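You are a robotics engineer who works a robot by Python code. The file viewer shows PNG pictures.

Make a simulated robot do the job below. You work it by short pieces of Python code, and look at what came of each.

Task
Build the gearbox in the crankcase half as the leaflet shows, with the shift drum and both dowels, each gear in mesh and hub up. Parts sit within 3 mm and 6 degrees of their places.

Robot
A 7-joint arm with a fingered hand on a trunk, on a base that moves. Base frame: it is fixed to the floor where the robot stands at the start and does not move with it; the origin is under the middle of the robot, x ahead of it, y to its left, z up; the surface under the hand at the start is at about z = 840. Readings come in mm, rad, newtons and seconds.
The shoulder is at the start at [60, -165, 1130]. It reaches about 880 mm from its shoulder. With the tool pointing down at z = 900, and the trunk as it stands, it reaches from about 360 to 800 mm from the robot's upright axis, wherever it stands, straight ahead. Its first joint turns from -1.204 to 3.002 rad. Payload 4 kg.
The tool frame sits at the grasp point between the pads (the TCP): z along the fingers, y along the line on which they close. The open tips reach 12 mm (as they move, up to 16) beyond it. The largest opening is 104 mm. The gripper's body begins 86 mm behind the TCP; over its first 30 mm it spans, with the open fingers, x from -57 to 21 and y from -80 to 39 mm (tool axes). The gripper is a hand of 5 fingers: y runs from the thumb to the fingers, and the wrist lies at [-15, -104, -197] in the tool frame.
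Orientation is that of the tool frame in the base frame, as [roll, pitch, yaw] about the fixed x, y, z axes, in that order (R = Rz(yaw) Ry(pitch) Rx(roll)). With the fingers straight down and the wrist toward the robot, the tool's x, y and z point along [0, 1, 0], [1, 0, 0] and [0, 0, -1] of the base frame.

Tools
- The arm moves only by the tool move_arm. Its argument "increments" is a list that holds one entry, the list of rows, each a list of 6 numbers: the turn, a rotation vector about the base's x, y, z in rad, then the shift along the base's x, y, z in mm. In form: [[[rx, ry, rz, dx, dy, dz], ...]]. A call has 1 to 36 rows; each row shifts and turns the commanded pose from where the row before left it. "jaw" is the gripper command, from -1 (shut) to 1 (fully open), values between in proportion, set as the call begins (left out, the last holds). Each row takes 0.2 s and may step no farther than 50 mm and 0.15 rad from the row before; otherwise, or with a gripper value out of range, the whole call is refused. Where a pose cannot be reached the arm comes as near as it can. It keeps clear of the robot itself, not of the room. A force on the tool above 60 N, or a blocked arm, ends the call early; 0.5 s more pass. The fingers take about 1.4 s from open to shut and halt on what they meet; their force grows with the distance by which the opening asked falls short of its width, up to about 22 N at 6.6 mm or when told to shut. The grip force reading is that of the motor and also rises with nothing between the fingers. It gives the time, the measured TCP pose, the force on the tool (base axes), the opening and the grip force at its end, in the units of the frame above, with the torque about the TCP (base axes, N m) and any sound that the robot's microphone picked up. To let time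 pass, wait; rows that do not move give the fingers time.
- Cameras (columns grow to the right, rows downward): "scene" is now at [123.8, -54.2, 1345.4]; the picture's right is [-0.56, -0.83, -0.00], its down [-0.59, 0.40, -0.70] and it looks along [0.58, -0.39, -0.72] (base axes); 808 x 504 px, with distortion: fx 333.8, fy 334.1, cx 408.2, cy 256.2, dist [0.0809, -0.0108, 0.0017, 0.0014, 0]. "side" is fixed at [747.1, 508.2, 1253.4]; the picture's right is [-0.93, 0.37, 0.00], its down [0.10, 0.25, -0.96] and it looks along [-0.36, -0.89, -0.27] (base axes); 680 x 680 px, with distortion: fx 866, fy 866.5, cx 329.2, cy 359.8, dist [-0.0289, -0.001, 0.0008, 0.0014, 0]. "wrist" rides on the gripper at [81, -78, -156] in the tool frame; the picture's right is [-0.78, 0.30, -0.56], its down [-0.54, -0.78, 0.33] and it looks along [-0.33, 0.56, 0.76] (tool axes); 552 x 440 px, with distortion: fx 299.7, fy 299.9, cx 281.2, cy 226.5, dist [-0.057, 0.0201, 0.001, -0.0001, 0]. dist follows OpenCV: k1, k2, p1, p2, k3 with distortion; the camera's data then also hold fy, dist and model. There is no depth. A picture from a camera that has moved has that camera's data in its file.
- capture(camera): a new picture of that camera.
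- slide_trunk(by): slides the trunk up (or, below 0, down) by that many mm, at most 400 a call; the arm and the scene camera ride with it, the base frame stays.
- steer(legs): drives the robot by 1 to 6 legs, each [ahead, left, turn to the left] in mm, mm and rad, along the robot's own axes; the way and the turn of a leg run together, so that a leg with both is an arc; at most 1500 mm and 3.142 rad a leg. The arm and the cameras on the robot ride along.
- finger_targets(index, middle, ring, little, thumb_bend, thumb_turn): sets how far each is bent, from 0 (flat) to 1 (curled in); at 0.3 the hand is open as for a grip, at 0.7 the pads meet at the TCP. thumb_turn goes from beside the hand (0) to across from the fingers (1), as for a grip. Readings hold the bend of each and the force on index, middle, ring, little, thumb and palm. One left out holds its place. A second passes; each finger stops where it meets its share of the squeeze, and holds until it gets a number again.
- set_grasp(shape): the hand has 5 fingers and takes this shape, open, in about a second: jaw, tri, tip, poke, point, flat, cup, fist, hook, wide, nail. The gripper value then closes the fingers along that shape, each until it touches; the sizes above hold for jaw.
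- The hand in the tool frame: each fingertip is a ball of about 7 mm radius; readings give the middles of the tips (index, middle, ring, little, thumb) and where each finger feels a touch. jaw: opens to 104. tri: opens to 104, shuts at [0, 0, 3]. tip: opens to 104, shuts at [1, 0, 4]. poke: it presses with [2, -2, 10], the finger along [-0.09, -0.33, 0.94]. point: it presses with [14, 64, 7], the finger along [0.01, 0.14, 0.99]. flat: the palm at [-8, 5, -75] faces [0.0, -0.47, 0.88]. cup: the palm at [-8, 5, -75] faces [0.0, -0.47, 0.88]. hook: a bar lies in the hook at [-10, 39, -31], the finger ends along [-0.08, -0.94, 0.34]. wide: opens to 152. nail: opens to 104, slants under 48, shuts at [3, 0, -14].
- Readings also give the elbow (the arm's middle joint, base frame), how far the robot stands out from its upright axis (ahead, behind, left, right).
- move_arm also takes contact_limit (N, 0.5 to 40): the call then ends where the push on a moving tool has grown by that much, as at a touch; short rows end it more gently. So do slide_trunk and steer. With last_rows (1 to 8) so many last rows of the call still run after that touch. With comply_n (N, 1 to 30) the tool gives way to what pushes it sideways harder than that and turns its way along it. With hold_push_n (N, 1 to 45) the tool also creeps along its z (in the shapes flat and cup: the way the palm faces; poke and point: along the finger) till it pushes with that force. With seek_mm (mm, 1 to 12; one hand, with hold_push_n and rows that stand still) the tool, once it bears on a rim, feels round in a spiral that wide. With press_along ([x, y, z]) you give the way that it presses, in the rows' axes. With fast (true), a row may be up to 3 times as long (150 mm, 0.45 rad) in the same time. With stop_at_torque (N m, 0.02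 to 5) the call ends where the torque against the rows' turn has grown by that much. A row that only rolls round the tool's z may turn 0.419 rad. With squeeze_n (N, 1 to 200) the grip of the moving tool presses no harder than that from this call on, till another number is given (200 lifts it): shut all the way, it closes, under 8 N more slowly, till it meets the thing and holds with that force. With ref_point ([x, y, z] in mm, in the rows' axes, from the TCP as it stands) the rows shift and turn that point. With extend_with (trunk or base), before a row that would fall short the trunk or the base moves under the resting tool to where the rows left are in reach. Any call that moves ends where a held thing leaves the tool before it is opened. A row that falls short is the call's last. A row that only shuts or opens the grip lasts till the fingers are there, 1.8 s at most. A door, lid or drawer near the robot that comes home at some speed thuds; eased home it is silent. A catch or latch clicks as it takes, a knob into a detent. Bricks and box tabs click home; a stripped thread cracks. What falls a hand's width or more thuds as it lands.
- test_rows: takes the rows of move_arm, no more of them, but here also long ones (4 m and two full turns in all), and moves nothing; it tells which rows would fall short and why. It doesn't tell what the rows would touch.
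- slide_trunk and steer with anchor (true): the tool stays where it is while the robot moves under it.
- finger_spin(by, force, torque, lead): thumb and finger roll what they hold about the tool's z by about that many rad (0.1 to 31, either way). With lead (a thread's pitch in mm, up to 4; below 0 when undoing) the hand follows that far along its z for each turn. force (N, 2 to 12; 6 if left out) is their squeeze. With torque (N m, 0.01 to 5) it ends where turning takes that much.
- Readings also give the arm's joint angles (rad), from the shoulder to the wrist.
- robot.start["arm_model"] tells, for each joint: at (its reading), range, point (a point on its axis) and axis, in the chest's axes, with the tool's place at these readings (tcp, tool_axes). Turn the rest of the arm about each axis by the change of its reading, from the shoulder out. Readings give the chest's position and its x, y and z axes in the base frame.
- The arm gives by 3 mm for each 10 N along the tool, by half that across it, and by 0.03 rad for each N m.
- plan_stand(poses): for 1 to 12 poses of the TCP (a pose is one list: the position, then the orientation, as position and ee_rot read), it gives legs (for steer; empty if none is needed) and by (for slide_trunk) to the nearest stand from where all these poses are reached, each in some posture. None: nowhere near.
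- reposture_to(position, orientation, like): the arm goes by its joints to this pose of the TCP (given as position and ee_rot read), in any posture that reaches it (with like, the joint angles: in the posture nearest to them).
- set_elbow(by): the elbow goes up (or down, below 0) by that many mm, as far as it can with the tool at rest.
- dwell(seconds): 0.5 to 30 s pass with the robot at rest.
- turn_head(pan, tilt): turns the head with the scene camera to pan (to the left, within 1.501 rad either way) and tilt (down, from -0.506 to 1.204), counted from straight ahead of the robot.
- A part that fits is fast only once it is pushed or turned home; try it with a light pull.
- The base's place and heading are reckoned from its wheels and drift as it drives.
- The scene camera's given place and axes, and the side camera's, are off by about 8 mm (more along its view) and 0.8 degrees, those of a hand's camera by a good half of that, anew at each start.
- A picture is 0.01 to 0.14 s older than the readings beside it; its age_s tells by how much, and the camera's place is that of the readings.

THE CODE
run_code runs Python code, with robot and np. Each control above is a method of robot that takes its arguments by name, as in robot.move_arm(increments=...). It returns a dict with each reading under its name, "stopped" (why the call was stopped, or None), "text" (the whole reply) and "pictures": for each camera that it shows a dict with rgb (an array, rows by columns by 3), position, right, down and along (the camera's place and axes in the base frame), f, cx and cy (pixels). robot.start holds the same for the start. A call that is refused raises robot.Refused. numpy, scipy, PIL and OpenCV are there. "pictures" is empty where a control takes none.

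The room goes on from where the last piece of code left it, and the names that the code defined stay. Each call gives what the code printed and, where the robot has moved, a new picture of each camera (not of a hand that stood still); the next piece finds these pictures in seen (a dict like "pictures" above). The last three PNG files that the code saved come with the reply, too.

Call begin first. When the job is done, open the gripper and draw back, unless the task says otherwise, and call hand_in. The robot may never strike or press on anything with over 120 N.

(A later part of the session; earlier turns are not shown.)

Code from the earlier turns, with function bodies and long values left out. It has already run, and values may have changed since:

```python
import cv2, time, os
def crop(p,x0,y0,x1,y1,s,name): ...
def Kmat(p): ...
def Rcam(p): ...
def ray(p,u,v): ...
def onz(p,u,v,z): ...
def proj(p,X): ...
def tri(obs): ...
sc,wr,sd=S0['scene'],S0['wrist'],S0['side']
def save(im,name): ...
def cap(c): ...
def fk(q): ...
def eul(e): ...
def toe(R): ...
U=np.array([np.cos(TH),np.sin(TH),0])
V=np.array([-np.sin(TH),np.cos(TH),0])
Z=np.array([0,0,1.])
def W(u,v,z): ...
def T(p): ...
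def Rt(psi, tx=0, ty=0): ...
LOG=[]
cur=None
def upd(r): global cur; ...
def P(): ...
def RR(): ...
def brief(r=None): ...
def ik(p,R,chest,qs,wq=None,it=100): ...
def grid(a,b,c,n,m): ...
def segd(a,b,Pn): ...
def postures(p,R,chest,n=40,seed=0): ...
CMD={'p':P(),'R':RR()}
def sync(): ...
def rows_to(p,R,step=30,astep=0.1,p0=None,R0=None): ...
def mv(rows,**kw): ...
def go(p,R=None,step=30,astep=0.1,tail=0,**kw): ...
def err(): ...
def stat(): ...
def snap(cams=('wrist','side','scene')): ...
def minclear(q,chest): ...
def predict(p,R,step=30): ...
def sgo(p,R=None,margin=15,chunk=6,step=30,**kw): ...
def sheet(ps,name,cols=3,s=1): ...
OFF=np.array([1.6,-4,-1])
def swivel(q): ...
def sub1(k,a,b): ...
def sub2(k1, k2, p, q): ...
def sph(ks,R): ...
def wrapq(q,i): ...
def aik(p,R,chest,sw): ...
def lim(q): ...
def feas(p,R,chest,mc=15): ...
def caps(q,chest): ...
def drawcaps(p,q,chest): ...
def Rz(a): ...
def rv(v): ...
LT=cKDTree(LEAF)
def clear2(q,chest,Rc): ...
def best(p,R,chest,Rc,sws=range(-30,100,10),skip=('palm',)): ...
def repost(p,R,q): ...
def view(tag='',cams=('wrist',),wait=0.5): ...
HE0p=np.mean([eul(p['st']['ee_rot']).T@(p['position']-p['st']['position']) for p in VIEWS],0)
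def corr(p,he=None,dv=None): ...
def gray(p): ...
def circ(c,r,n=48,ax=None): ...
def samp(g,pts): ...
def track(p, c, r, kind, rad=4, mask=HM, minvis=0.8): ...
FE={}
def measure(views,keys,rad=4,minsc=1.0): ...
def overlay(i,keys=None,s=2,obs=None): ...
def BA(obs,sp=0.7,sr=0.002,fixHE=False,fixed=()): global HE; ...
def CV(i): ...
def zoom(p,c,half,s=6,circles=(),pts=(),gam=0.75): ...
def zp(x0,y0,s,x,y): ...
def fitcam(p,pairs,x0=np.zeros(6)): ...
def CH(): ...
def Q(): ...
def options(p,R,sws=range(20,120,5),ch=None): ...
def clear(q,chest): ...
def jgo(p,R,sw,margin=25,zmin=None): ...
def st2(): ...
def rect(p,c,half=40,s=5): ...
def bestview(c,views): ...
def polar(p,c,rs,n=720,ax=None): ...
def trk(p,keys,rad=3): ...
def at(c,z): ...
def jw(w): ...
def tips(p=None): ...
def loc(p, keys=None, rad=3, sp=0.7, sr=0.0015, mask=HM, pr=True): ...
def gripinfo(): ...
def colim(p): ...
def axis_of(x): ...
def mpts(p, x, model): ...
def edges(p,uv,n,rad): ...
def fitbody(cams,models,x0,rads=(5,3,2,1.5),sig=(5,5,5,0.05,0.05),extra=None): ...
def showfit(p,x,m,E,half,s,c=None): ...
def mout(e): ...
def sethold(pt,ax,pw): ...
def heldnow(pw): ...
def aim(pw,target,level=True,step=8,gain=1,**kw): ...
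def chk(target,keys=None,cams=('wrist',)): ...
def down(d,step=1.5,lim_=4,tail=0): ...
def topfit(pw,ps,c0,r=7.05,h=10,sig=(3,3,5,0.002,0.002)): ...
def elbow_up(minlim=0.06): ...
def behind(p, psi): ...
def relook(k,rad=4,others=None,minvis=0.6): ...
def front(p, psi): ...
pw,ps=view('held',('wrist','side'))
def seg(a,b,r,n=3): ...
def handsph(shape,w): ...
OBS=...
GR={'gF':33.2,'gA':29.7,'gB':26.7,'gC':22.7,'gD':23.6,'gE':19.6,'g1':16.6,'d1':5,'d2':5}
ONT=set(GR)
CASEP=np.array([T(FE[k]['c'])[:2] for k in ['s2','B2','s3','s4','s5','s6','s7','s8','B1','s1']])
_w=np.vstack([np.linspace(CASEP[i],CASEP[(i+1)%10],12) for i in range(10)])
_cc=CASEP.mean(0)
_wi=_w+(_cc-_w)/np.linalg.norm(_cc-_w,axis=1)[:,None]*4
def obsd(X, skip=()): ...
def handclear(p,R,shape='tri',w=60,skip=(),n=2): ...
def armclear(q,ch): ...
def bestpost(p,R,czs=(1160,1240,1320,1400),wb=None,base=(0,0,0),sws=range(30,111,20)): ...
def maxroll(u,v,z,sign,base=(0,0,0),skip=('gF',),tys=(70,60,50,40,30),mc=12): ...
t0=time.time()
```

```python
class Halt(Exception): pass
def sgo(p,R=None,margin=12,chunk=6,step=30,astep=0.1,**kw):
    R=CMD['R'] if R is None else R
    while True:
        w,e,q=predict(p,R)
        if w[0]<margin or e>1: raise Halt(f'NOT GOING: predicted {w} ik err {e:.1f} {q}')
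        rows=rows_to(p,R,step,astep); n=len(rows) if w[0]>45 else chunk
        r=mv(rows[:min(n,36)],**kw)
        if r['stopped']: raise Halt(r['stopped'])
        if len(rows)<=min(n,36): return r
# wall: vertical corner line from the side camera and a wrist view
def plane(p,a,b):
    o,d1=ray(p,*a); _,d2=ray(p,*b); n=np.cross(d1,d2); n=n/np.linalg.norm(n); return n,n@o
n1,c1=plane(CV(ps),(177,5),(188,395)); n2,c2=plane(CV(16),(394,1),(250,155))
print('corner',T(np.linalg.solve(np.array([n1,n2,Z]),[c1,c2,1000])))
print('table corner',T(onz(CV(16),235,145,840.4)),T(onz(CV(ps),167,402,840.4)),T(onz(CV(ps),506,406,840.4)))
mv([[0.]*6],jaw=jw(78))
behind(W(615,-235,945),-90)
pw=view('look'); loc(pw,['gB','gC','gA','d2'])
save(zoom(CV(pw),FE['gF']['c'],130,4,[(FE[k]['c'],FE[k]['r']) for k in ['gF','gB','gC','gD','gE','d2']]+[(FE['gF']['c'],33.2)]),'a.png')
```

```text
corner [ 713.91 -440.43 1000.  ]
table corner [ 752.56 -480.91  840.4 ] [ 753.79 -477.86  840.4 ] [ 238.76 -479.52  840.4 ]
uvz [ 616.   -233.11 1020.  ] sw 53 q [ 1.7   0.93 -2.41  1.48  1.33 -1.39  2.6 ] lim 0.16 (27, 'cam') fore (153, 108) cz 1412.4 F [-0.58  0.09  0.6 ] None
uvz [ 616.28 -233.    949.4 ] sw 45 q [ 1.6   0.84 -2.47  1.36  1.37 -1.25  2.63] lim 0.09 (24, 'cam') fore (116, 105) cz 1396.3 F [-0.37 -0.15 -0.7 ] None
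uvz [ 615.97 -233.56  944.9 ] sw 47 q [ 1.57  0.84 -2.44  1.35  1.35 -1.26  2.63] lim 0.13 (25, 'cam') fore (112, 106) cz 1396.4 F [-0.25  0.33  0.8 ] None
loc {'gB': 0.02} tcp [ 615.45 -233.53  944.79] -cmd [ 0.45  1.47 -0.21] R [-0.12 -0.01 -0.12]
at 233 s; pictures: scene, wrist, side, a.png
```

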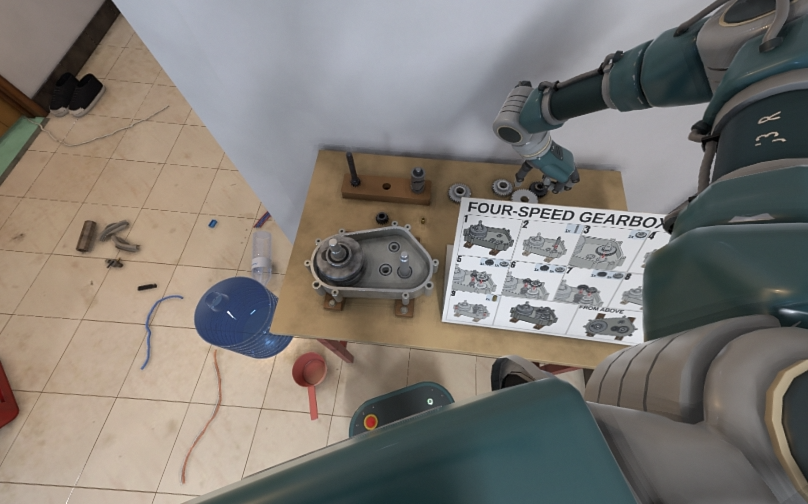

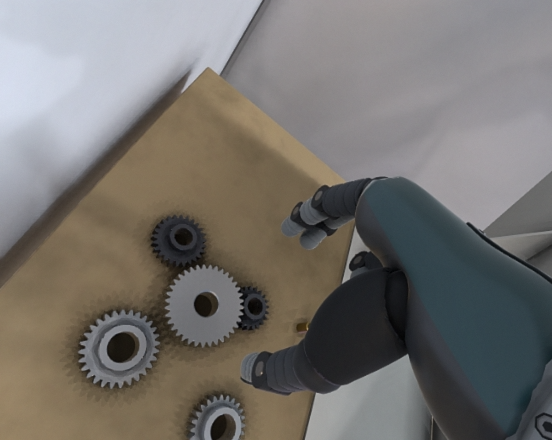

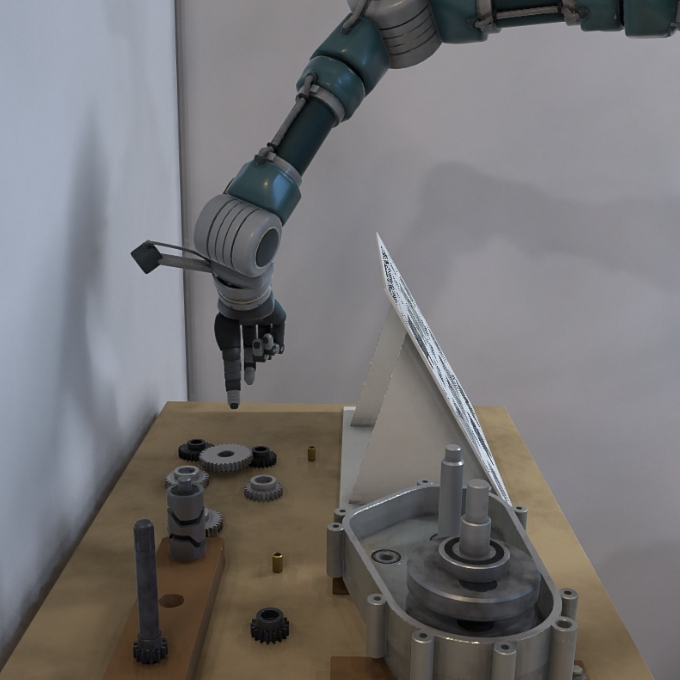

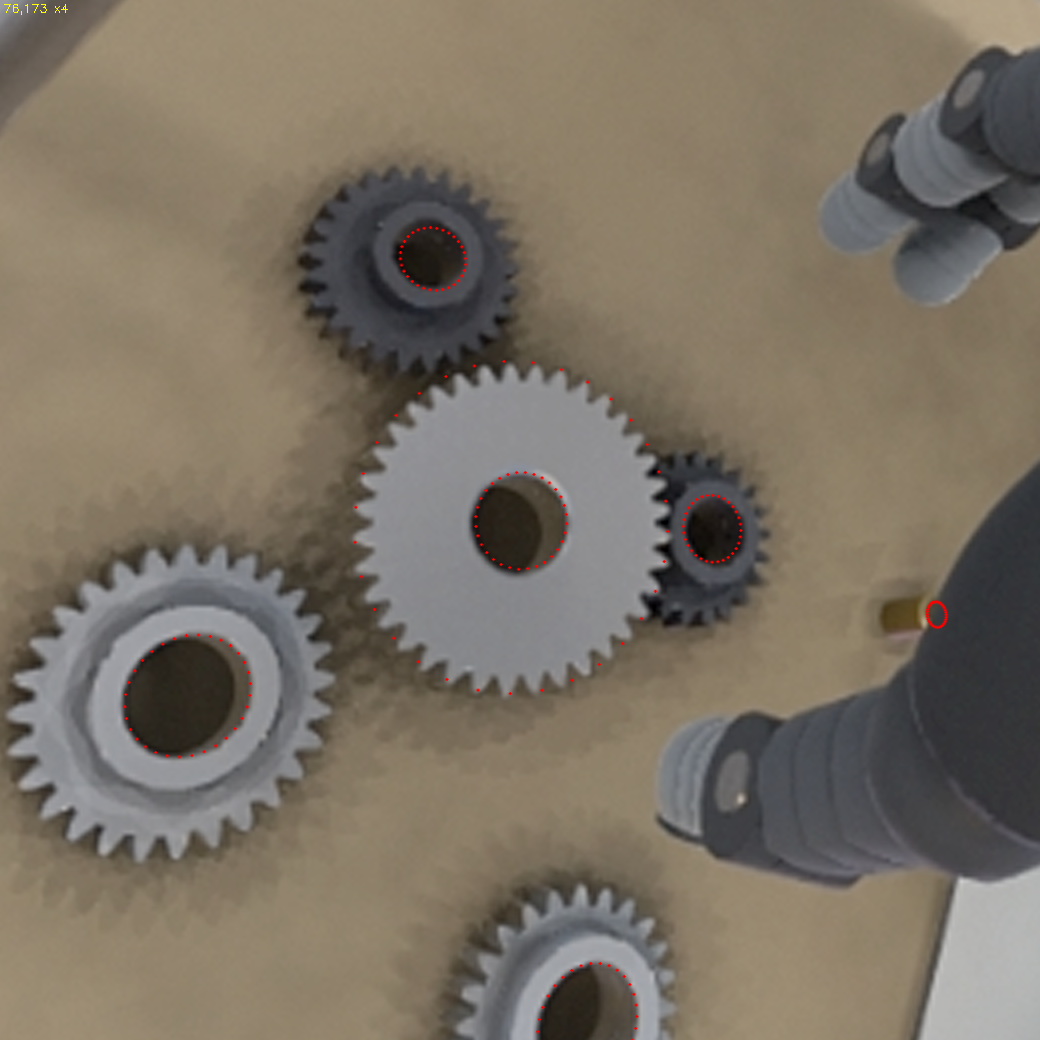

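```python
n2,c2=plane(sc,(748,3),(650,168))
print('corner',T(np.linalg.solve(np.array([n1,n2,Z]),[c1,c2,1000])))
pw,c,t=relook('gF',4,['gB','gC','gD','gE']); FE['gF']['c']=c
print(handclear(at(c,857.5),Rt(-92),'tri',76,skip=('gF',),n=5))
sgo(at(c,885)-at(pw['tcp']-pw['cp'],0),Rt(-92),step=15,margin=2,jaw=jw(75)); elbow_up(); st2()
pw,c,t=relook('gF',4,['gB','gC','gD','gE']); print(T(pw['tcp']-c))
```

```text
corner [ 767.85 -744.19 1000.  ]
loc {'gB': 0.07, 'gD': 1.3, 'gE': 1.45} tcp [ 615.09 -233.66  942.62] -cmd [ 0.09  1.34 -2.38] R [-0.12 -0.01 -0.13]
gF seen at [ 633.   -227.06  858.7 ] shift [0.35 1.28 0.  ] scale 1.03 score 6.3
[(3, 'gB', 14), (4, 'gD', 0), (13, 'table', 0), (13, 'wall', 45), (15, 'gE', 7)]
uvz [ 633.7  -228.81  884.2 ] sw 41 q [ 1.38  0.7  -2.42  1.06  1.46 -1.15  2.58] lim 0.14 (5, 'cam') fore (92, 86) cz 1397.2 F [-0.5 -0.1  0.1] None
loc {'gB': 0.09, 'gD': 0.15} tcp [ 632.22 -227.87  883.9 ] -cmd [-0.7   0.53 -1.1 ] R [-0.09 -0.12 -0.58]
gF seen at [ 632.26 -226.79  858.7 ] shift [-0.74  0.27  0.  ] scale 1.04 score 5.9
[-0.04 -1.08 25.2 ]
at 237 s; pictures: scene, wrist, side
```

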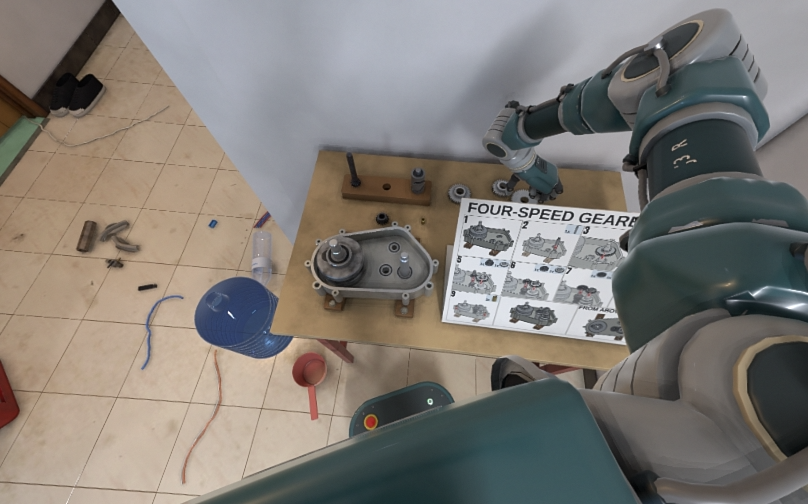

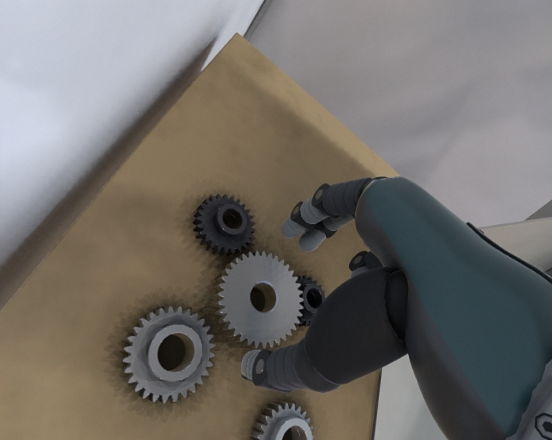

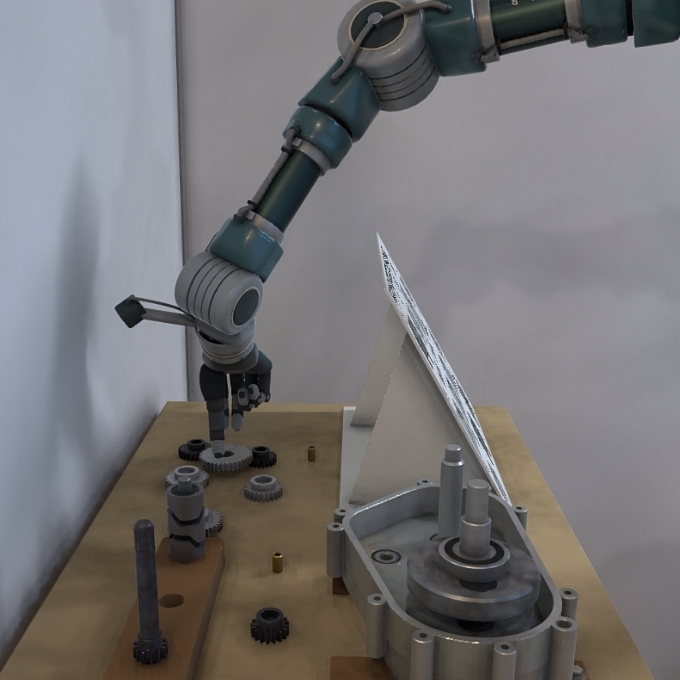

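```python
def clear2(q,chest,Rc):
    out={}
    for n,a,b,r in caps(q,np.zeros(3)):
        a=T(chest+Rc@a);b=T(chest+Rc@b); m=max(2,int(np.linalg.norm(a-b)/12))
        out[n]=(round(LT.query(np.linspace(a,b,m))[0].min()-r),round(762-max(a[0],b[0])-r))
    return out
FE['gF']['c']=c
go(CMD['p']+at(c-pw['tcp'],0)-0.5*V+(866-pw['tcp'][2])*Z,step=8)
r=down(8.5,step=2,lim_=2.5); st2()
pw,c,t=relook('gF',4,['gB','gC']); print('gear in tool',pw['Rtool'].T@(c-pw['tcp']))
r=mv([[0.]*6],jaw=-1,squeeze_n=12); r=mv([[0.]*6]*3); gripinfo()
go(CMD['p']+25*Z,step=4,tail=3); gripinfo(); st2()
```

```text
down: z 859.9 moved 7.2 F [0.04 0.07 0.16] Tq [ 0.01 -0.01 -0.02] 
uvz [ 635.72 -226.89  859.9 ] sw 52 q [ 1.2   0.72 -2.14  0.96  1.29 -1.22  2.53] lim 0.43 (17, 'cam') fore (67, 97) cz 1395.8 F [ 0.04 -0.63 -1.  ] None
loc {'gB': 0.02} tcp [ 633.39 -227.37  858.87] -cmd [0.44 0.45 0.27] R [-0.04 -0.2   0.04]
gF seen at [ 632.65 -227.55  858.7 ] shift [ 0.39 -0.76  0.  ] scale 1.04 score 5.4
gear in tool [-0.74  0.21  0.17]
w 58.7 gf 12.4 ff [5.6, 5.9, 0.0, 0.0, 11.2, 0.0] tips [[9.2, 34.4, 4.8], [-8.4, 35.1, 4.7], [0.4, -40.4, 3.3]] touch [[8.0, 29.6, 3.3], [-6.7, 29.3, 4.2], None, None, [1.6, -34.8, 2.7]] F [-0.23 -0.33 -0.05]
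w 58.8 gf 11.9 ff [5.6, 5.8, 0.0, 0.0, 11.2, 0.0] tips [[9.2, 34.4, 4.8], [-8.4, 35.1, 4.7], [0.4, -40.4, 3.3]] touch [[6.8, 30.2, 4.2], [-7.4, 29.7, 4.6], None, None, [1.2, -34.8, 3.3]] F [ 0.17  0.3  -2.38]
uvz [ 633.79 -227.47  882.8 ] sw 54 q [ 1.25  0.77 -2.13  1.06  1.26 -1.27  2.55] lim 0.43 (17, 'cam') fore (82, 98) cz 1395.8 F [-0.41 -0.06 -1.8 ] None
at 245 s; pictures: scene, wrist, side
```

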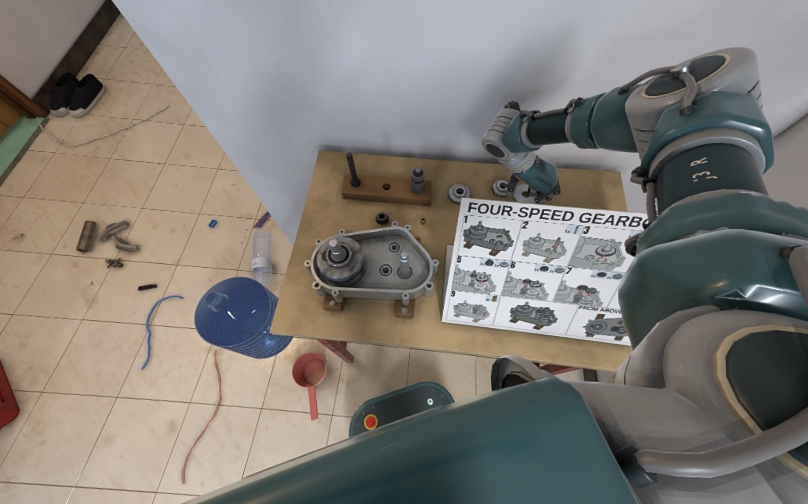

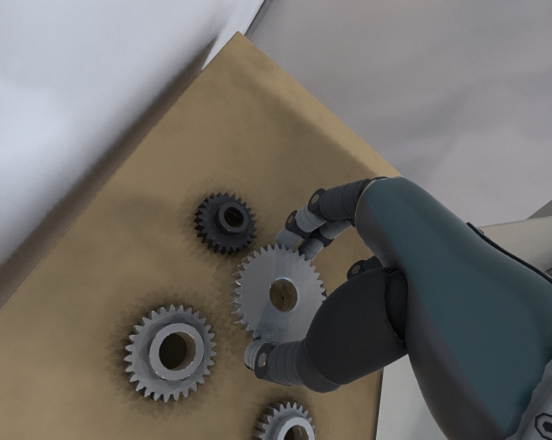

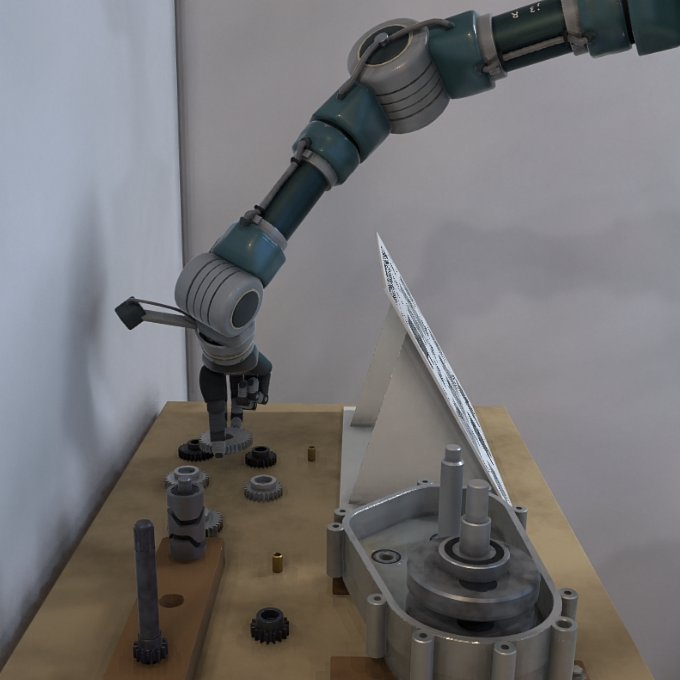

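```python
_obsd=obsd
def obsd(X,skip=()):
    D=_obsd(X,skip)
    if 'wall' in D: D['wall']=D['wall']+7
    return D
ONT.discard('gF')
def scan(tys,z,psis,us,vs,w=76):
    for ty in tys:
        res=[]
        for u in us:
            for v in vs:
                for psi in psis:
                    R=Rt(psi,0,-ty); p=W(u,v,z)-3.5*R[:,2]
                    hc=[h for h in handclear(p,R,'tip',w,n=3) if not(h[1]=='table' and h[2] in(0,1,2,13,14,15))]
                    if hc[0][0]<10: continue
                    b=bestpost(p,R,czs=(1300,1350,1400),wb='n',sws=range(20,61,10))
                    if b: res.append((min(hc[0][0]+8,b[0]),u,v,psi,hc[0],b[1],b[2],b[3],b[4]))
        res.sort(key=lambda x:-x[0]); print('ty',ty)
        for r_ in res[:3]: print('  ',r_)
t0=time.time()
scan((40,45,50),854,range(-70,-5,10),(570,600,630),(-350,-380,-400))
scan((-40,-45,-50),873.6,range(-170,-105,10),(600,630,660),(-350,-380,-400))
print(time.time()-t0)
```

```text
ty 40
   (45, 630, -380, -40, (45, 'wall', 28), (45, 'leaf'), 1350, 40, array([ 1.24,  0.84, -2.31,  0.93,  1.08, -1.15,  1.45]))
   (44, 570, -380, -70, (38, 'wall', 43), (44, 'leaf'), 1350, 40, array([ 1.19,  0.81, -2.25,  0.77,  1.43, -1.38,  1.56]))
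   (44, 600, -380, -50, (46, 'gB', 43), (44, 'leaf'), 1350, 40, array([ 1.25,  0.85, -2.31,  0.94,  1.18, -1.24,  1.52]))
ty 45
   (39, 570, -380, -70, (32, 'wall', 43), (39, 'leaf'), 1300, 40, array([ 1.32,  0.84, -2.34,  0.85,  1.45, -1.5 ,  1.5 ]))
   (39, 600, -380, -50, (31, 'gB', 43), (39, 'leaf'), 1350, 40, array([ 1.19,  0.79, -2.28,  0.84,  1.2 , -1.3 ,  1.43]))
   (39, 630, -380, -40, (31, 'gB', 43), (40, 'leaf'), 1350, 40, array([ 1.2 ,  0.78, -2.28,  0.83,  1.09, -1.21,  1.37]))
ty 50
   (31, 570, -350, -70, (23, 'gB', 43), (34, 'leaf'), 1300, 40, array([ 1.27,  0.74, -2.32,  0.75,  1.49, -1.59,  1.44]))
   (30, 600, -380, -60, (24, 'wall', 43), (30, 'leaf'), 1300, 40, array([ 1.25,  0.75, -2.3 ,  0.71,  1.35, -1.48,  1.32]))
   (29, 570, -380, -70, (21, 'gD', 43), (29, 'leaf'), 1300, 40, array([ 1.24,  0.77, -2.29,  0.71,  1.45, -1.56,  1.39]))
ty -40
   (48, 600, -380, -160, (54, 'gE', 25), (48, 'leaf'), 1350, 40, array([ 1.21,  0.76, -2.29,  0.77,  1.57, -1.48, -2.71]))
   (46, 600, -380, -150, (48, 'leaf', 36), (46, 'leaf'), 1350, 40, array([ 1.27,  0.82, -2.34,  0.98,  1.43, -1.41, -2.67]))
   (46, 600, -400, -160, (59, 'leaf', 36), (46, 'leaf'), 1350, 40, array([ 1.19,  0.78, -2.26,  0.74,  1.55, -1.46, -2.75]))
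ty -45
   (40, 600, -350, -150, (34, 'gD', 13), (40, 'leaf'), 1350, 40, array([ 1.26,  0.75, -2.36,  0.99,  1.41, -1.46, -2.54]))
   (40, 630, -380, -150, (47, 'gD', 14), (40, 'leaf'), 1350, 40, array([ 1.19,  0.72, -2.28,  0.77,  1.4 , -1.43, -2.71]))
   (40, 660, -380, -140, (43, 'gD', 14), (40, 'leaf'), 1350, 40, array([ 1.19,  0.73, -2.29,  0.79,  1.28, -1.35, -2.78]))
ty -50
   (35, 600, -380, -160, (28, 'table', 23), (35, 'leaf'), 1300, 40, array([ 1.33,  0.79, -2.37,  0.95,  1.48, -1.58, -2.51]))
   (35, 630, -380, -150, (28, 'table', 23), (35, 'leaf'), 1300, 40, array([ 1.34,  0.79, -2.38,  0.97,  1.36, -1.51, -2.58]))
   (34, 660, -380, -140, (28, 'table', 23), (34, 'leaf'), 1300, 40, array([ 1.35,  0.8 , -2.39,  1.  ,  1.22, -1.43, -2.64]))
12.84844183921814
at 245 s; pictures: none, as the robot has not moved
```

```python
sgo(at(CMD['p'],897),step=8); elbow_up()
sgo(W(600,-380,897),Rt(-92),step=15); elbow_up(); st2(); gripinfo()
sgo(W(600,-380,866),step=8); elbow_up(); st2()
r=down(12,step=1,lim_=3); st2()
mv([[0.]*6],jaw=jw(80)); gripinfo()
sgo(at(CMD['p'],900),step=10)
FE['gF']['c']=W(600,-378,858.7)
pw,c,t=relook('gF',6,['gB','d2']); FE['gF']['c']=c
sgo(at(CMD['p'],1000)); st2()
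```

```text
uvz [ 601.46 -377.79  894.9 ] sw 39 q [ 1.38  1.02 -2.41  1.16  1.29 -1.03  2.46] lim 0.16 (50, 'cam') fore (74, 130) cz 1399.5 F [ 0.66  0.49 -2.5 ] None
w 58.8 gf 12.1 ff [6.1, 5.8, 0.1, 0.1, 11.6, 0.0] tips [[9.2, 34.4, 4.8], [-8.5, 35.0, 4.0], [0.1, -40.3, 2.3]] touch [[5.5, 30.1, 3.7], [-5.4, 29.9, 3.3], None, None, [-0.2, -34.9, 3.1]] F [ 0.66  0.49 -2.5 ]
uvz [ 601.65 -378.25  864.3 ] sw 37 q [ 1.25  0.96 -2.34  1.04  1.31 -0.99  2.45] lim 0.22 (49, 'cam') fore (58, 130) cz 1400.4 F [-0.93  0.16 -2.3 ] None
STOPPED: stopped in row 9: the force on the tool changed by as much as was asked; the commanded pose now lies on the row's line, as far along as the tool got
down: z 858.8 moved 7.2 F [ 0.13  0.06 -1.26] Tq [ 0.01  0.03 -0.02] 
uvz [ 600.9  -379.32  858.8 ] sw 43 q [ 1.15  0.99 -2.17  1.02  1.22 -1.03  2.42] lim 0.4 (49, 'fore') fore (49, 130) cz 1400.5 F [ 0.02  0.22 -1.9 ] None
w 81.4 gf 0.0 ff [0.0, 0.0, 0.0, 0.1, 0.0, 0.0] tips [[9.5, 47.2, 4.5], [-7.2, 46.7, 3.9], [0.0, -47.7, 2.7]] touch None F [-0.17 -0.06 -0.24]
loc {} tcp [ 600.19 -381.15  899.42] -cmd [ 0.19 -1.15 -0.58] R [ 0.03 -0.16 -0.06]
gF seen at [ 600.6  -376.68  858.7 ] shift [0.6  1.32 0.  ] scale 1.03 score 5.7
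uvz [ 599.94 -379.61 1000.  ] sw 64 q [ 1.42  1.29 -2.01  1.42  1.07 -1.39  2.34] lim 0.55 (51, 'cam') fore (127, 132) cz 1402.9 F [-0.31 -0.56  0.9 ] None
at 260 s; pictures: scene, wrist, side
```

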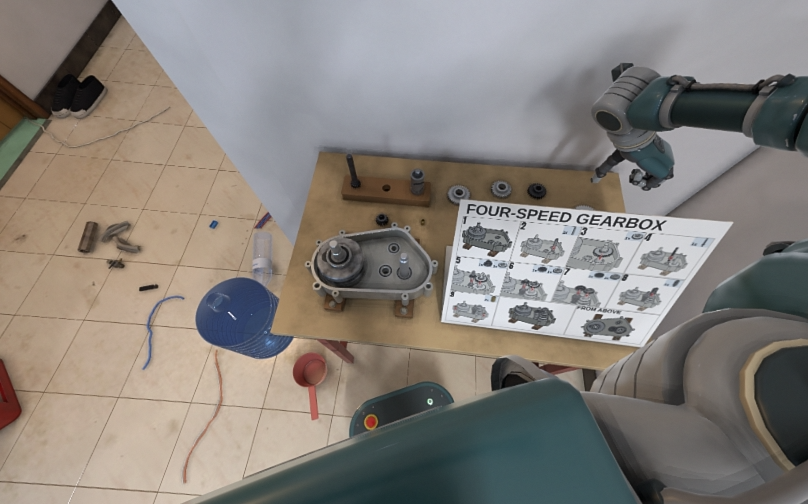

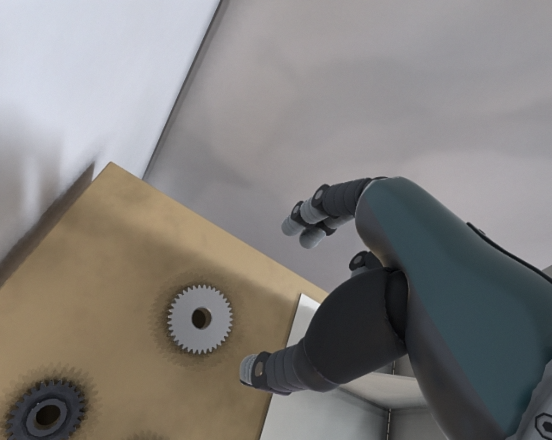

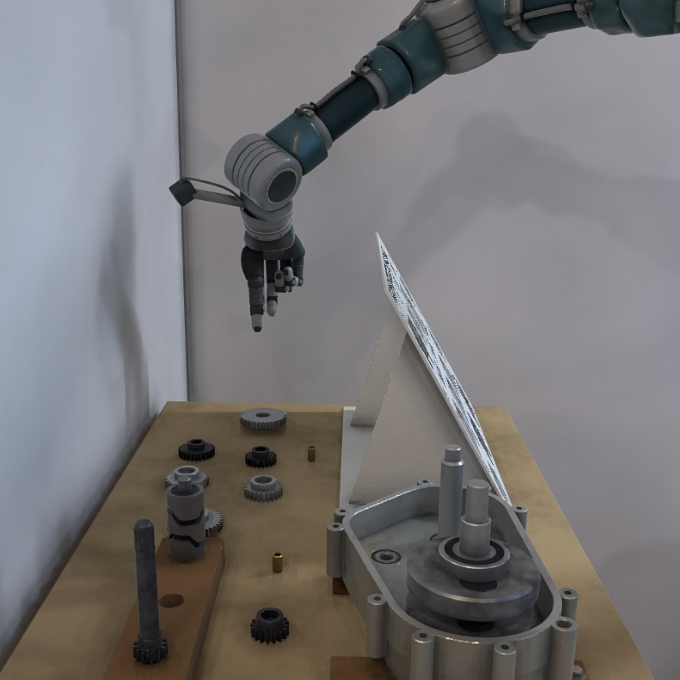

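```python
def pose_of(q,ch=None):
    ch=CH() if ch is None else ch; p,R,_,_=fk(q); return p+ch+OFF,R
def pathclear(qa,qb,shape,w,skip=(),n=12):
    o=[]
    for t in np.linspace(0,1,n):
        q=qa+(qb-qa)*t; p,R=pose_of(q); o.append(min(handclear(p,R,shape,w,skip)[0],armclear(q,CH()),key=lambda x:x[0]))
    return min(o,key=lambda x:x[0])
def qgo(qb,margin=40,skip=()):
    c=pathclear(Q(),qb,cur['shape'],cur['grip_width'],skip)
    if c[0]<margin: raise Halt(f'path {c}')
    p,R=pose_of(qb); r=repost(p,R,qb); print('qgo',c,Q(),T(P()))
    if r['stopped']: raise Halt(r['stopped'])
sgo(W(600,-200,1100),Rt(-70)); sgo(W(590,60,1130),Rt(-20)); sgo(W(480,80,1170),Rt(0)); st2()
def flipwrist():
    qa=Q(); s=np.sign(qa[5]); q1=qa.copy(); q1[5]=0.35*s
    q2=q1.copy(); q2[4]+=np.pi*s; q2[6]+=np.pi*s; q2[5]=-0.35*s
    q3=q2.copy(); q3[5]=-qa[5]; p0,R0=CMD['p'].copy(),CMD['R'].copy()
    print(qa,q3,lim(q3),[pathclear(a,b,cur['shape'],cur['grip_width']) for a,b in((qa,q1),(q1,q2),(q2,q3))])
    qgo(q1); qgo(q2); qgo(q3)
flipwrist(); st2()
```

```text
uvz [ 477.5    82.19 1169.7 ] sw 82 q [ 1.64  0.78 -1.81  2.25  0.87 -1.6   1.92] lim 0.26 (137, 'palm') fore (249, 276) cz 1411.7 F [ 0.51  0.86 -0.4 ] None
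[ 1.64  0.78 -1.81  2.25  0.87 -1.6   1.92] [ 1.64  0.78 -1.81  2.25 -2.27  1.6  -1.23] 0.2632699999999999 [(133, 'leaf', 14), (200, 'leaf', 45), (133, 'leaf', 14)]
qgo (133, 'leaf', 14) [ 1.72  0.77 -1.87  2.25  0.84 -0.32  1.98] [ 321.82  261.24 1269.1 ]
qgo (196, 'leaf', 45) [ 1.64  0.78 -1.79  2.25 -2.23  0.36 -1.26] [ 321.34  259.53 1266.  ]
qgo (129, 'leaf', 14) [ 1.65  0.78 -1.8   2.25 -2.26  1.61 -1.23] [ 480.16   81.23 1161.2 ]
uvz [ 480.16   81.23 1161.2 ] sw 82 q [ 1.65  0.78 -1.8   2.25 -2.26  1.61 -1.23] lim 0.27 (132, 'palm') fore (241, 276) cz 1399.6 F [-0.96 -0.83  1.1 ] None
at 275 s; pictures: scene, wrist, side
```

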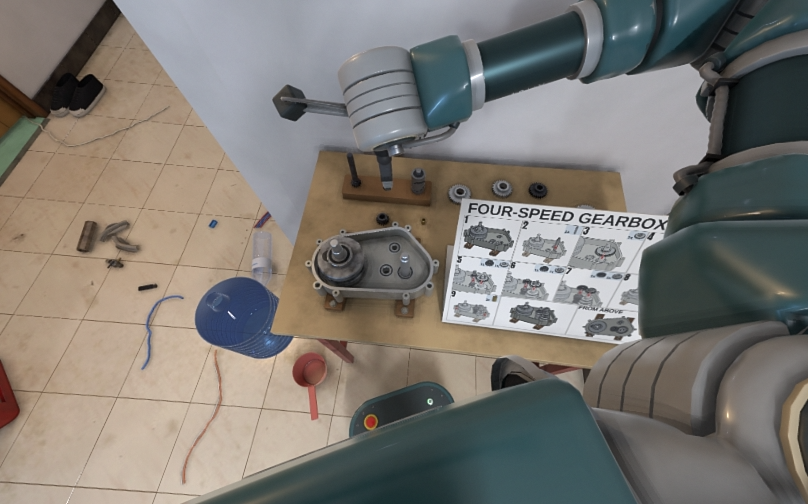

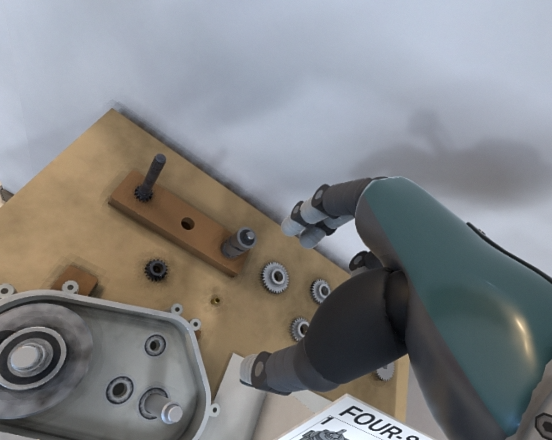

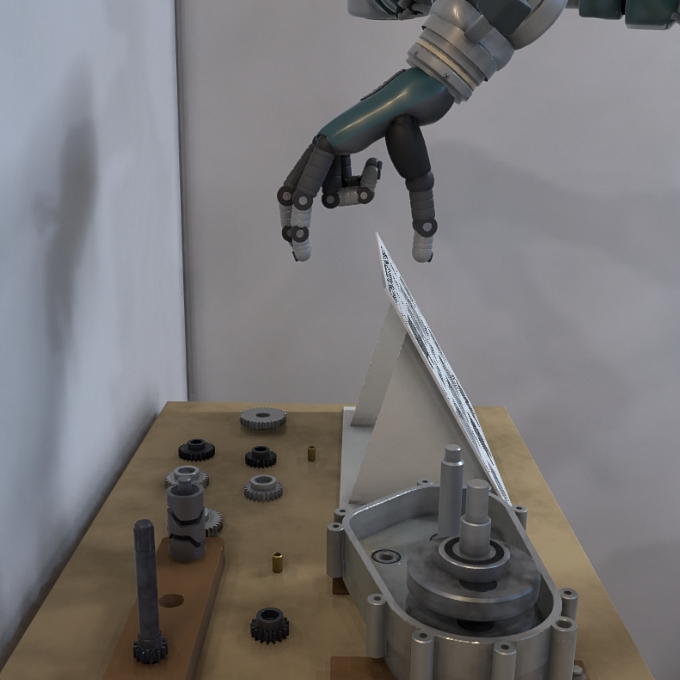

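```python
def options(p,R,sws=range(20,120,5),ch=None):
    ch=CH() if ch is None else ch; o=[]; sg=np.sign(Q()[5])
    for sw in sws:
        for q in aik(p,R,ch,sw):
            if q[1]<1.57 and np.sign(q[5])==sg and lim(q)>0: o.append((sw,round(float(lim(q)),2),minclear(q,ch),q))
    return o
def hgo(p,R=None,skip=(),hm=8,ign=(),**kw):
    # checked move: hand spheres against all known things, arm against leaflet and wall
    R=CMD['R'] if R is None else R; pp=CMD['p'].copy(); Rr=CMD['R'].copy(); worst=(999,)
    for row in rows_to(p,R,10,0.05):
        pp=pp+row[3:]; Rr=rv(row[:3])@Rr
        hc=[h for h in handclear(pp,Rr,cur['shape'],cur['grip_width'],skip,4) if h[1] not in ign]; worst=min(worst,hc[0])
    if worst[0]<hm: raise Halt(f'hand {worst}')
    return sgo(p,R,**kw)
def trunk_to(cz):
    d=cz-CH()[2]
    if abs(d)>8:
        upd(robot.slide_trunk(by=float(d),anchor=True))
        if cur['stopped']: print('trunk',cur['stopped'])
upd(robot.set_grasp(shape='tip')); mv([[0.]*6],jaw=jw(84))
hgo(W(600,60,1120),Rt(-20)); hgo(W(610,-120,1080),Rt(-55)); hgo(W(605,-340,1020),Rt(-55)); elbow_up(); st2()
gF=FE['gF']['c']; RP=Rt(-55,0,-45)
hgo(at(gF,990),RP); elbow_up(); st2()
trunk_to(1355); elbow_up(); st2()
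hgo(at(gF,900)-3.5*RP[:,2],step=20); elbow_up(); st2()
pw,ps=view('look',('wrist','side')); loc(pw,['gB','d2'])
print(cur['fingertips'])
```

```text
uvz [ 605.04 -339.94 1019.5 ] sw 63 q [ 1.6   1.4  -2.22  1.66 -2.36  1.13 -1.12] lim 0.34 (85, 'w6') fore (109, 188) cz 1417.5 F [-0.39  0.16 -0.6 ] None
uvz [ 600.7  -378.32  989.3 ] sw 43 q [ 1.46  0.89 -2.4   1.05 -1.89  1.45 -1.69] lim 0.17 (42, 'cam') fore (132, 74) cz 1402.5 F [-0.64 -0.81 -0.4 ] None
uvz [ 600.73 -377.87  989.4 ] sw 46 q [ 1.61  0.95 -2.44  1.17 -1.91  1.52 -1.7 ] lim 0.13 (40, 'cam') fore (128, 73) cz 1358.7 F [ 0.53  0.55 -0.2 ] None
uvz [ 602.99 -375.21  901.  ] sw 37 q [ 1.34  0.8  -2.41  0.89 -1.81  1.36 -1.7 ] lim 0.15 (38, 'cam') fore (77, 70) cz 1355.8 F [0.09 0.04 0.7 ] None
loc {} tcp [ 602.54 -375.82  900.87] -cmd [-0.09 -0.56 -1.61] R [ 0.01 -0.06  0.02]
[[0.4, 48.8, 3.4], [-8.5, -3.8, -46.7], [-24.7, -7.2, -54.6], [-35.4, -7.4, -62.0], [-0.3, -49.8, 3.0]]
at 293 s; pictures: scene, wrist, side
```

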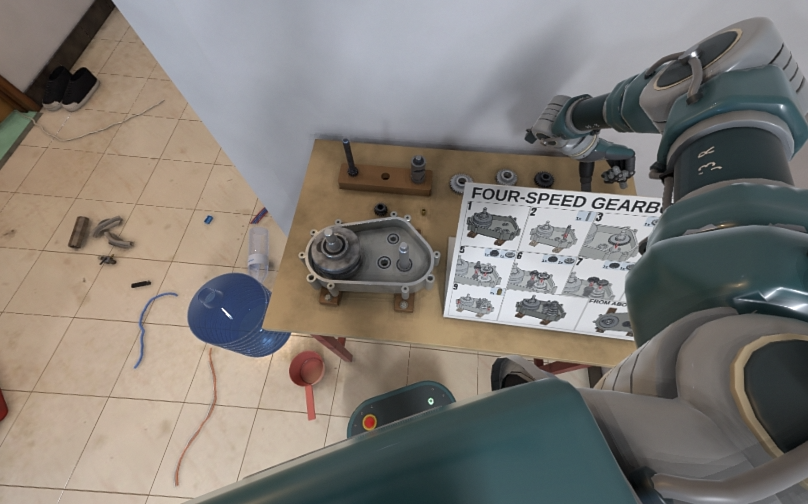

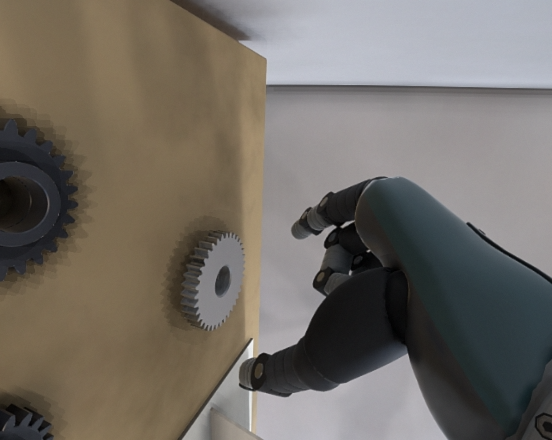

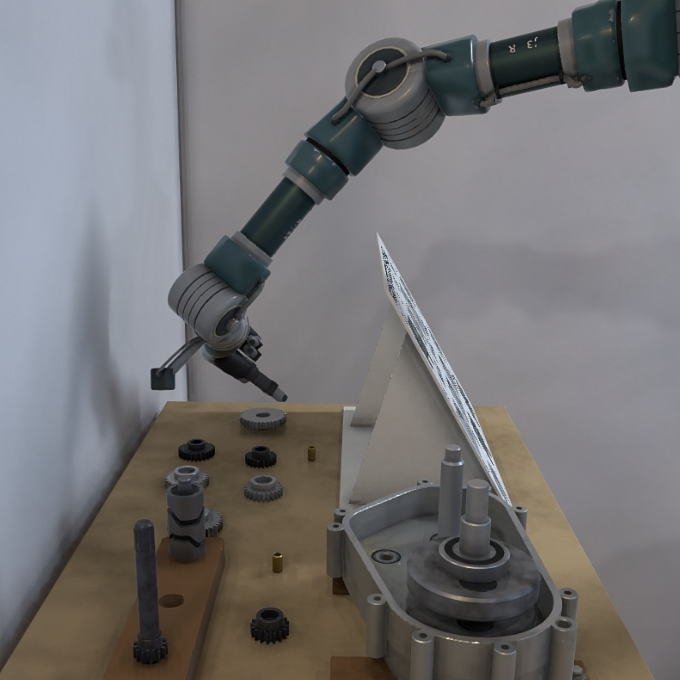

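```python
TIPC=np.array([0,-0.3,3.4])
hgo(at(gF,868)-RP@TIPC,step=10); elbow_up(); st2()
hgo(at(gF,854.3)-RP@TIPC,step=4,ign=('table',),contact_limit=3); st2()
pw,ps=view('look',('wrist','side')); loc(pw,['gB'])
def tips2(pw): return pw['tcp']+np.array(pw['st']['fingertips'])[[0,4]]@pw['Rtool'].T
cs=[(gF,10),(gF,33.2),(gF-9*Z,33.2)]
print(T(tips2(pw)),T(tips2(pw).mean(0)-gF))
sheet([zoom(CV(pw),gF,(80,100),5,cs,tips2(pw)),zoom(CV(ps),gF,50,10,cs,tips2(pw))],'a.png',cols=2)
```

```text
uvz [ 602.82 -376.9   870.8 ] sw 38 q [ 1.22  0.75 -2.33  0.76 -1.83  1.33 -1.73] lim 0.24 (38, 'cam') fore (55, 70) cz 1356.4 F [1.  0.2 0. ] None
uvz [ 603.76 -376.29  856.3 ] sw 40 q [ 1.14  0.72 -2.24  0.68 -1.86  1.33 -1.76] lim 0.32 (38, 'cam') fore (40, 70) cz 1355.9 F [-0.22  0.02 -0.1 ] None
loc {} tcp [ 601.74 -376.28  856.82] -cmd [-1.01 -0.74  0.12] R [-0.    0.02 -0.  ]
[[ 627.99 -417.47  854.12]
 [ 571.27 -336.82  854.92]] [-0.98 -0.47 -4.18]
at 297 s; pictures: scene, wrist, side, a.png
```

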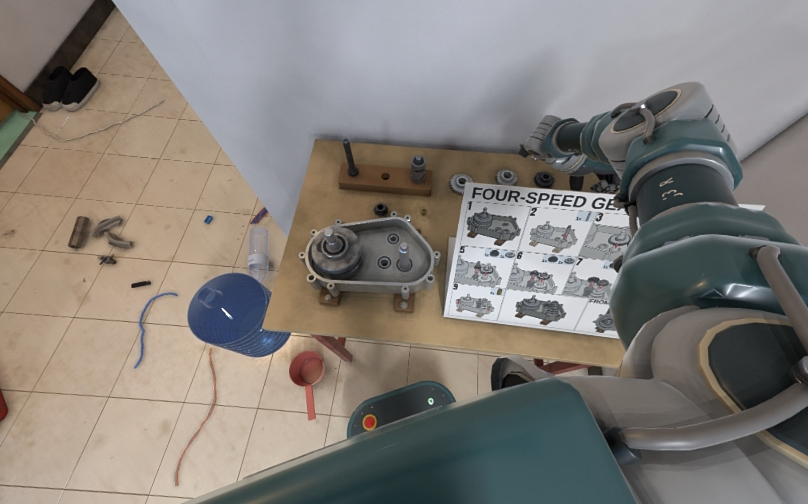

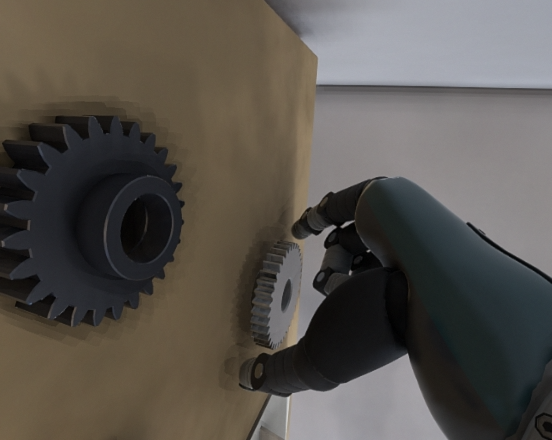

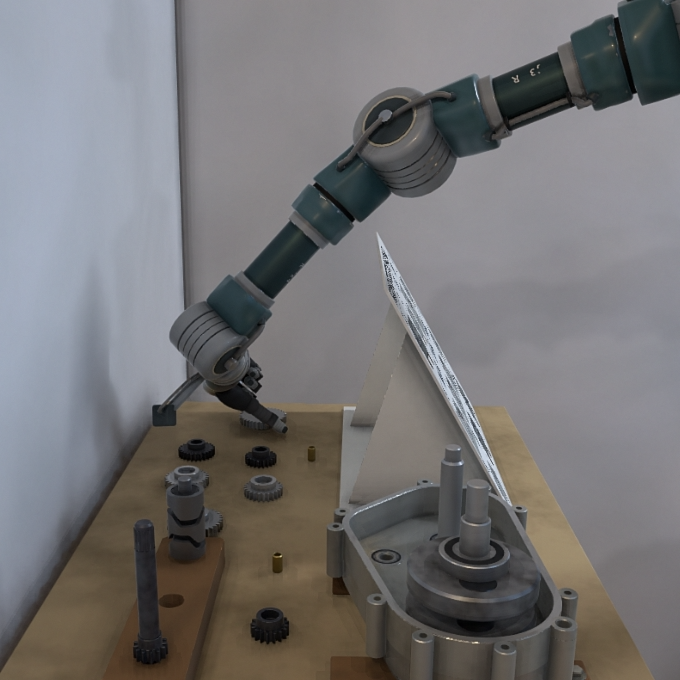

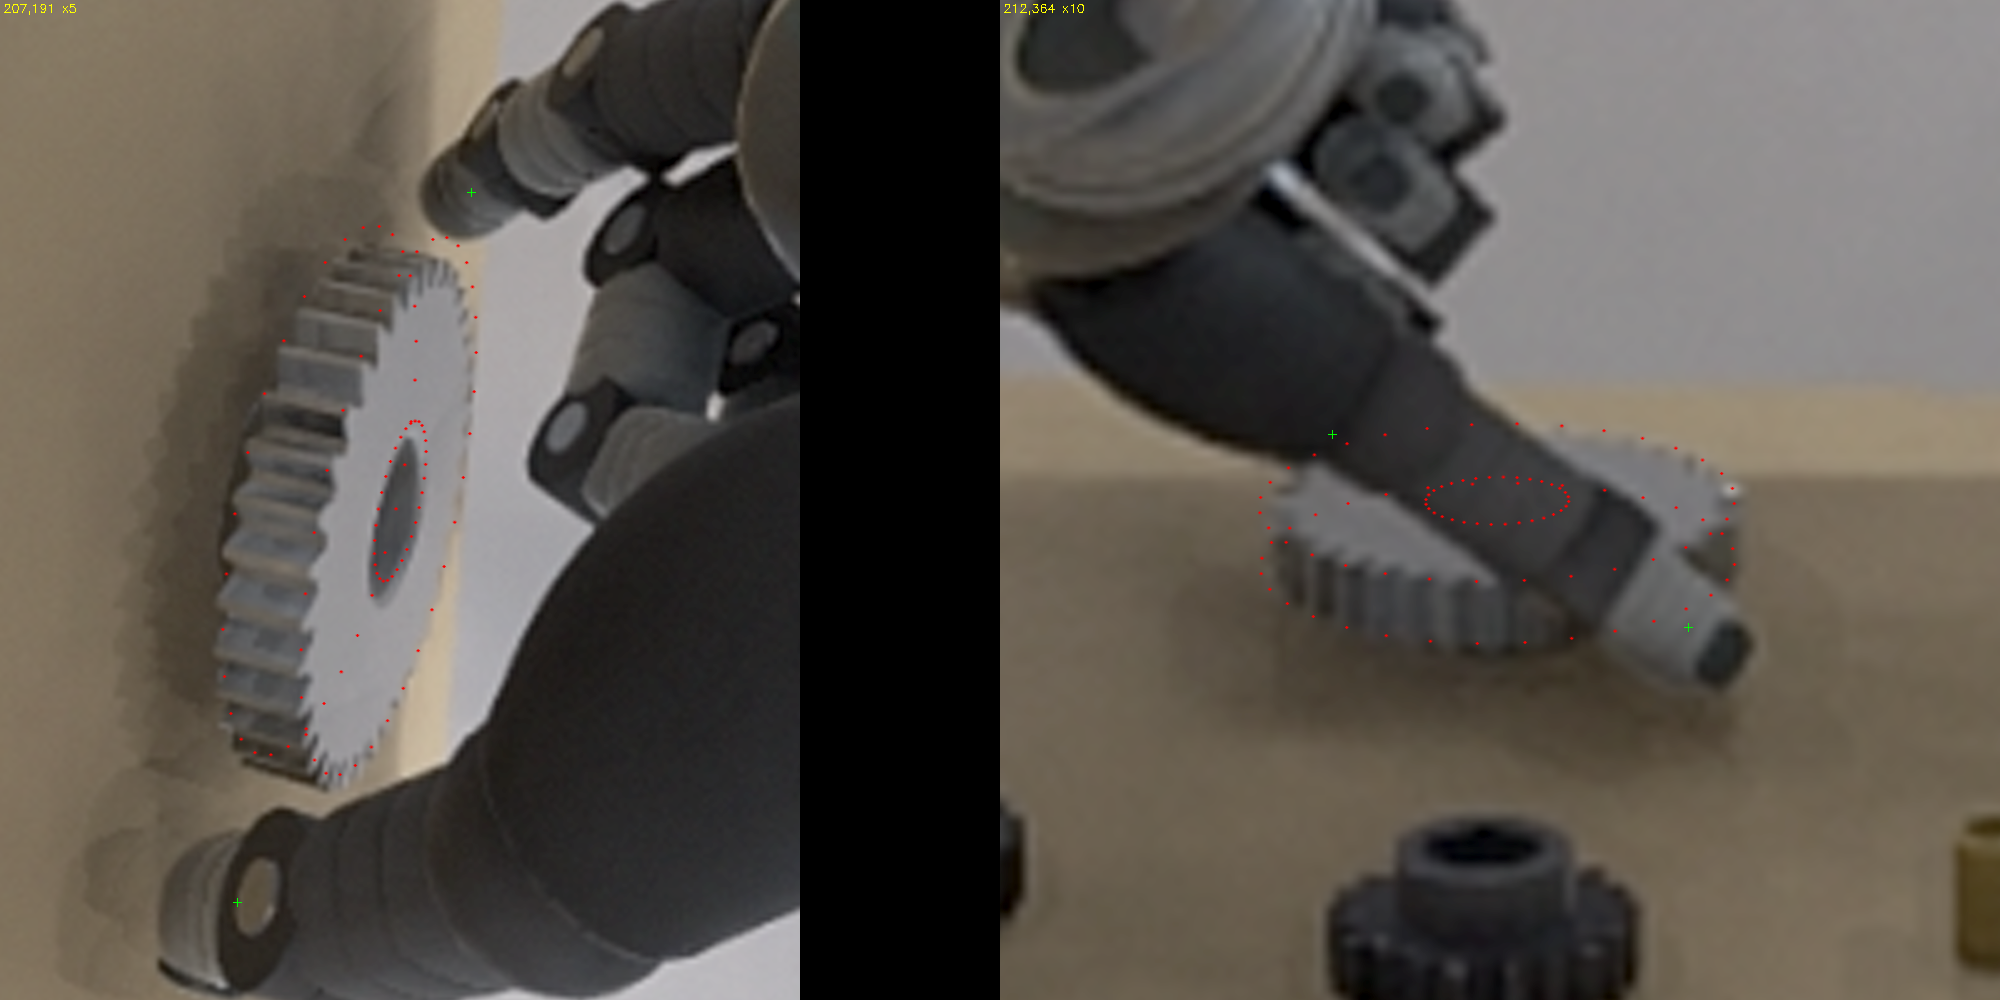

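```python
go(CMD['p']-0.8*U-0.3*Z)
r=mv([[0.]*6],jaw=-1,squeeze_n=12); r=mv([[0.]*6]*2); gripinfo(); st2()
go(CMD['p']+12*Z,step=3,tail=2); gripinfo(); elbow_up(); st2()
pw,ps=view('held',('wrist','side')); loc(pw,['gB'])
c=gF+12*Z; cs=[(c,10),(c,33.2),(c-9*Z,33.2)]
sheet([zoom(CV(pw),c,(80,100),5,cs,tips2(pw)),zoom(CV(ps),c,50,10,cs,tips2(pw))],'a.png',cols=2)
```

```text
w 61.8 gf 12.1 ff [11.7, 0.0, 0.0, 0.0, 11.2, 0.0] tips [[-0.1, 34.7, 3.8], [-8.7, -2.4, -58.0], [0.2, -38.6, 3.5]] touch [[-0.1, 30.0, 3.9], None, None, None, [0.2, -35.1, 3.1]] F [ 0.21 -0.5   0.02]
uvz [ 603.58 -376.37  856.4 ] sw 40 q [ 1.15  0.73 -2.24  0.68 -1.86  1.33 -1.76] lim 0.32 (38, 'cam') fore (41, 70) cz 1355.9 F [ 1.18 -0.49  0.3 ] None
w 59.3 gf 12.0 ff [11.5, 0.0, 0.1, 0.0, 11.2, 0.1] tips [[-0.1, 34.7, 3.8], [-9.6, -1.6, -58.4], [0.2, -38.6, 3.5]] touch [[-0.3, 30.4, 3.1], None, None, None, [0.8, -35.2, 2.5]] F [ 0.1   0.11 -2.05]
uvz [ 602.83 -377.44  868.  ] sw 39 q [ 1.2   0.75 -2.3   0.75 -1.84  1.34 -1.73] lim 0.27 (37, 'cam') fore (53, 70) cz 1356.2 F [ 0.1 -0.5 -1.7] None
loc {} tcp [ 602.6  -377.4   869.17] -cmd [ 0.65 -1.85  0.77] R [-0.07 -0.12 -0.02]
at 303 s; pictures: scene, wrist, side, a.png
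```

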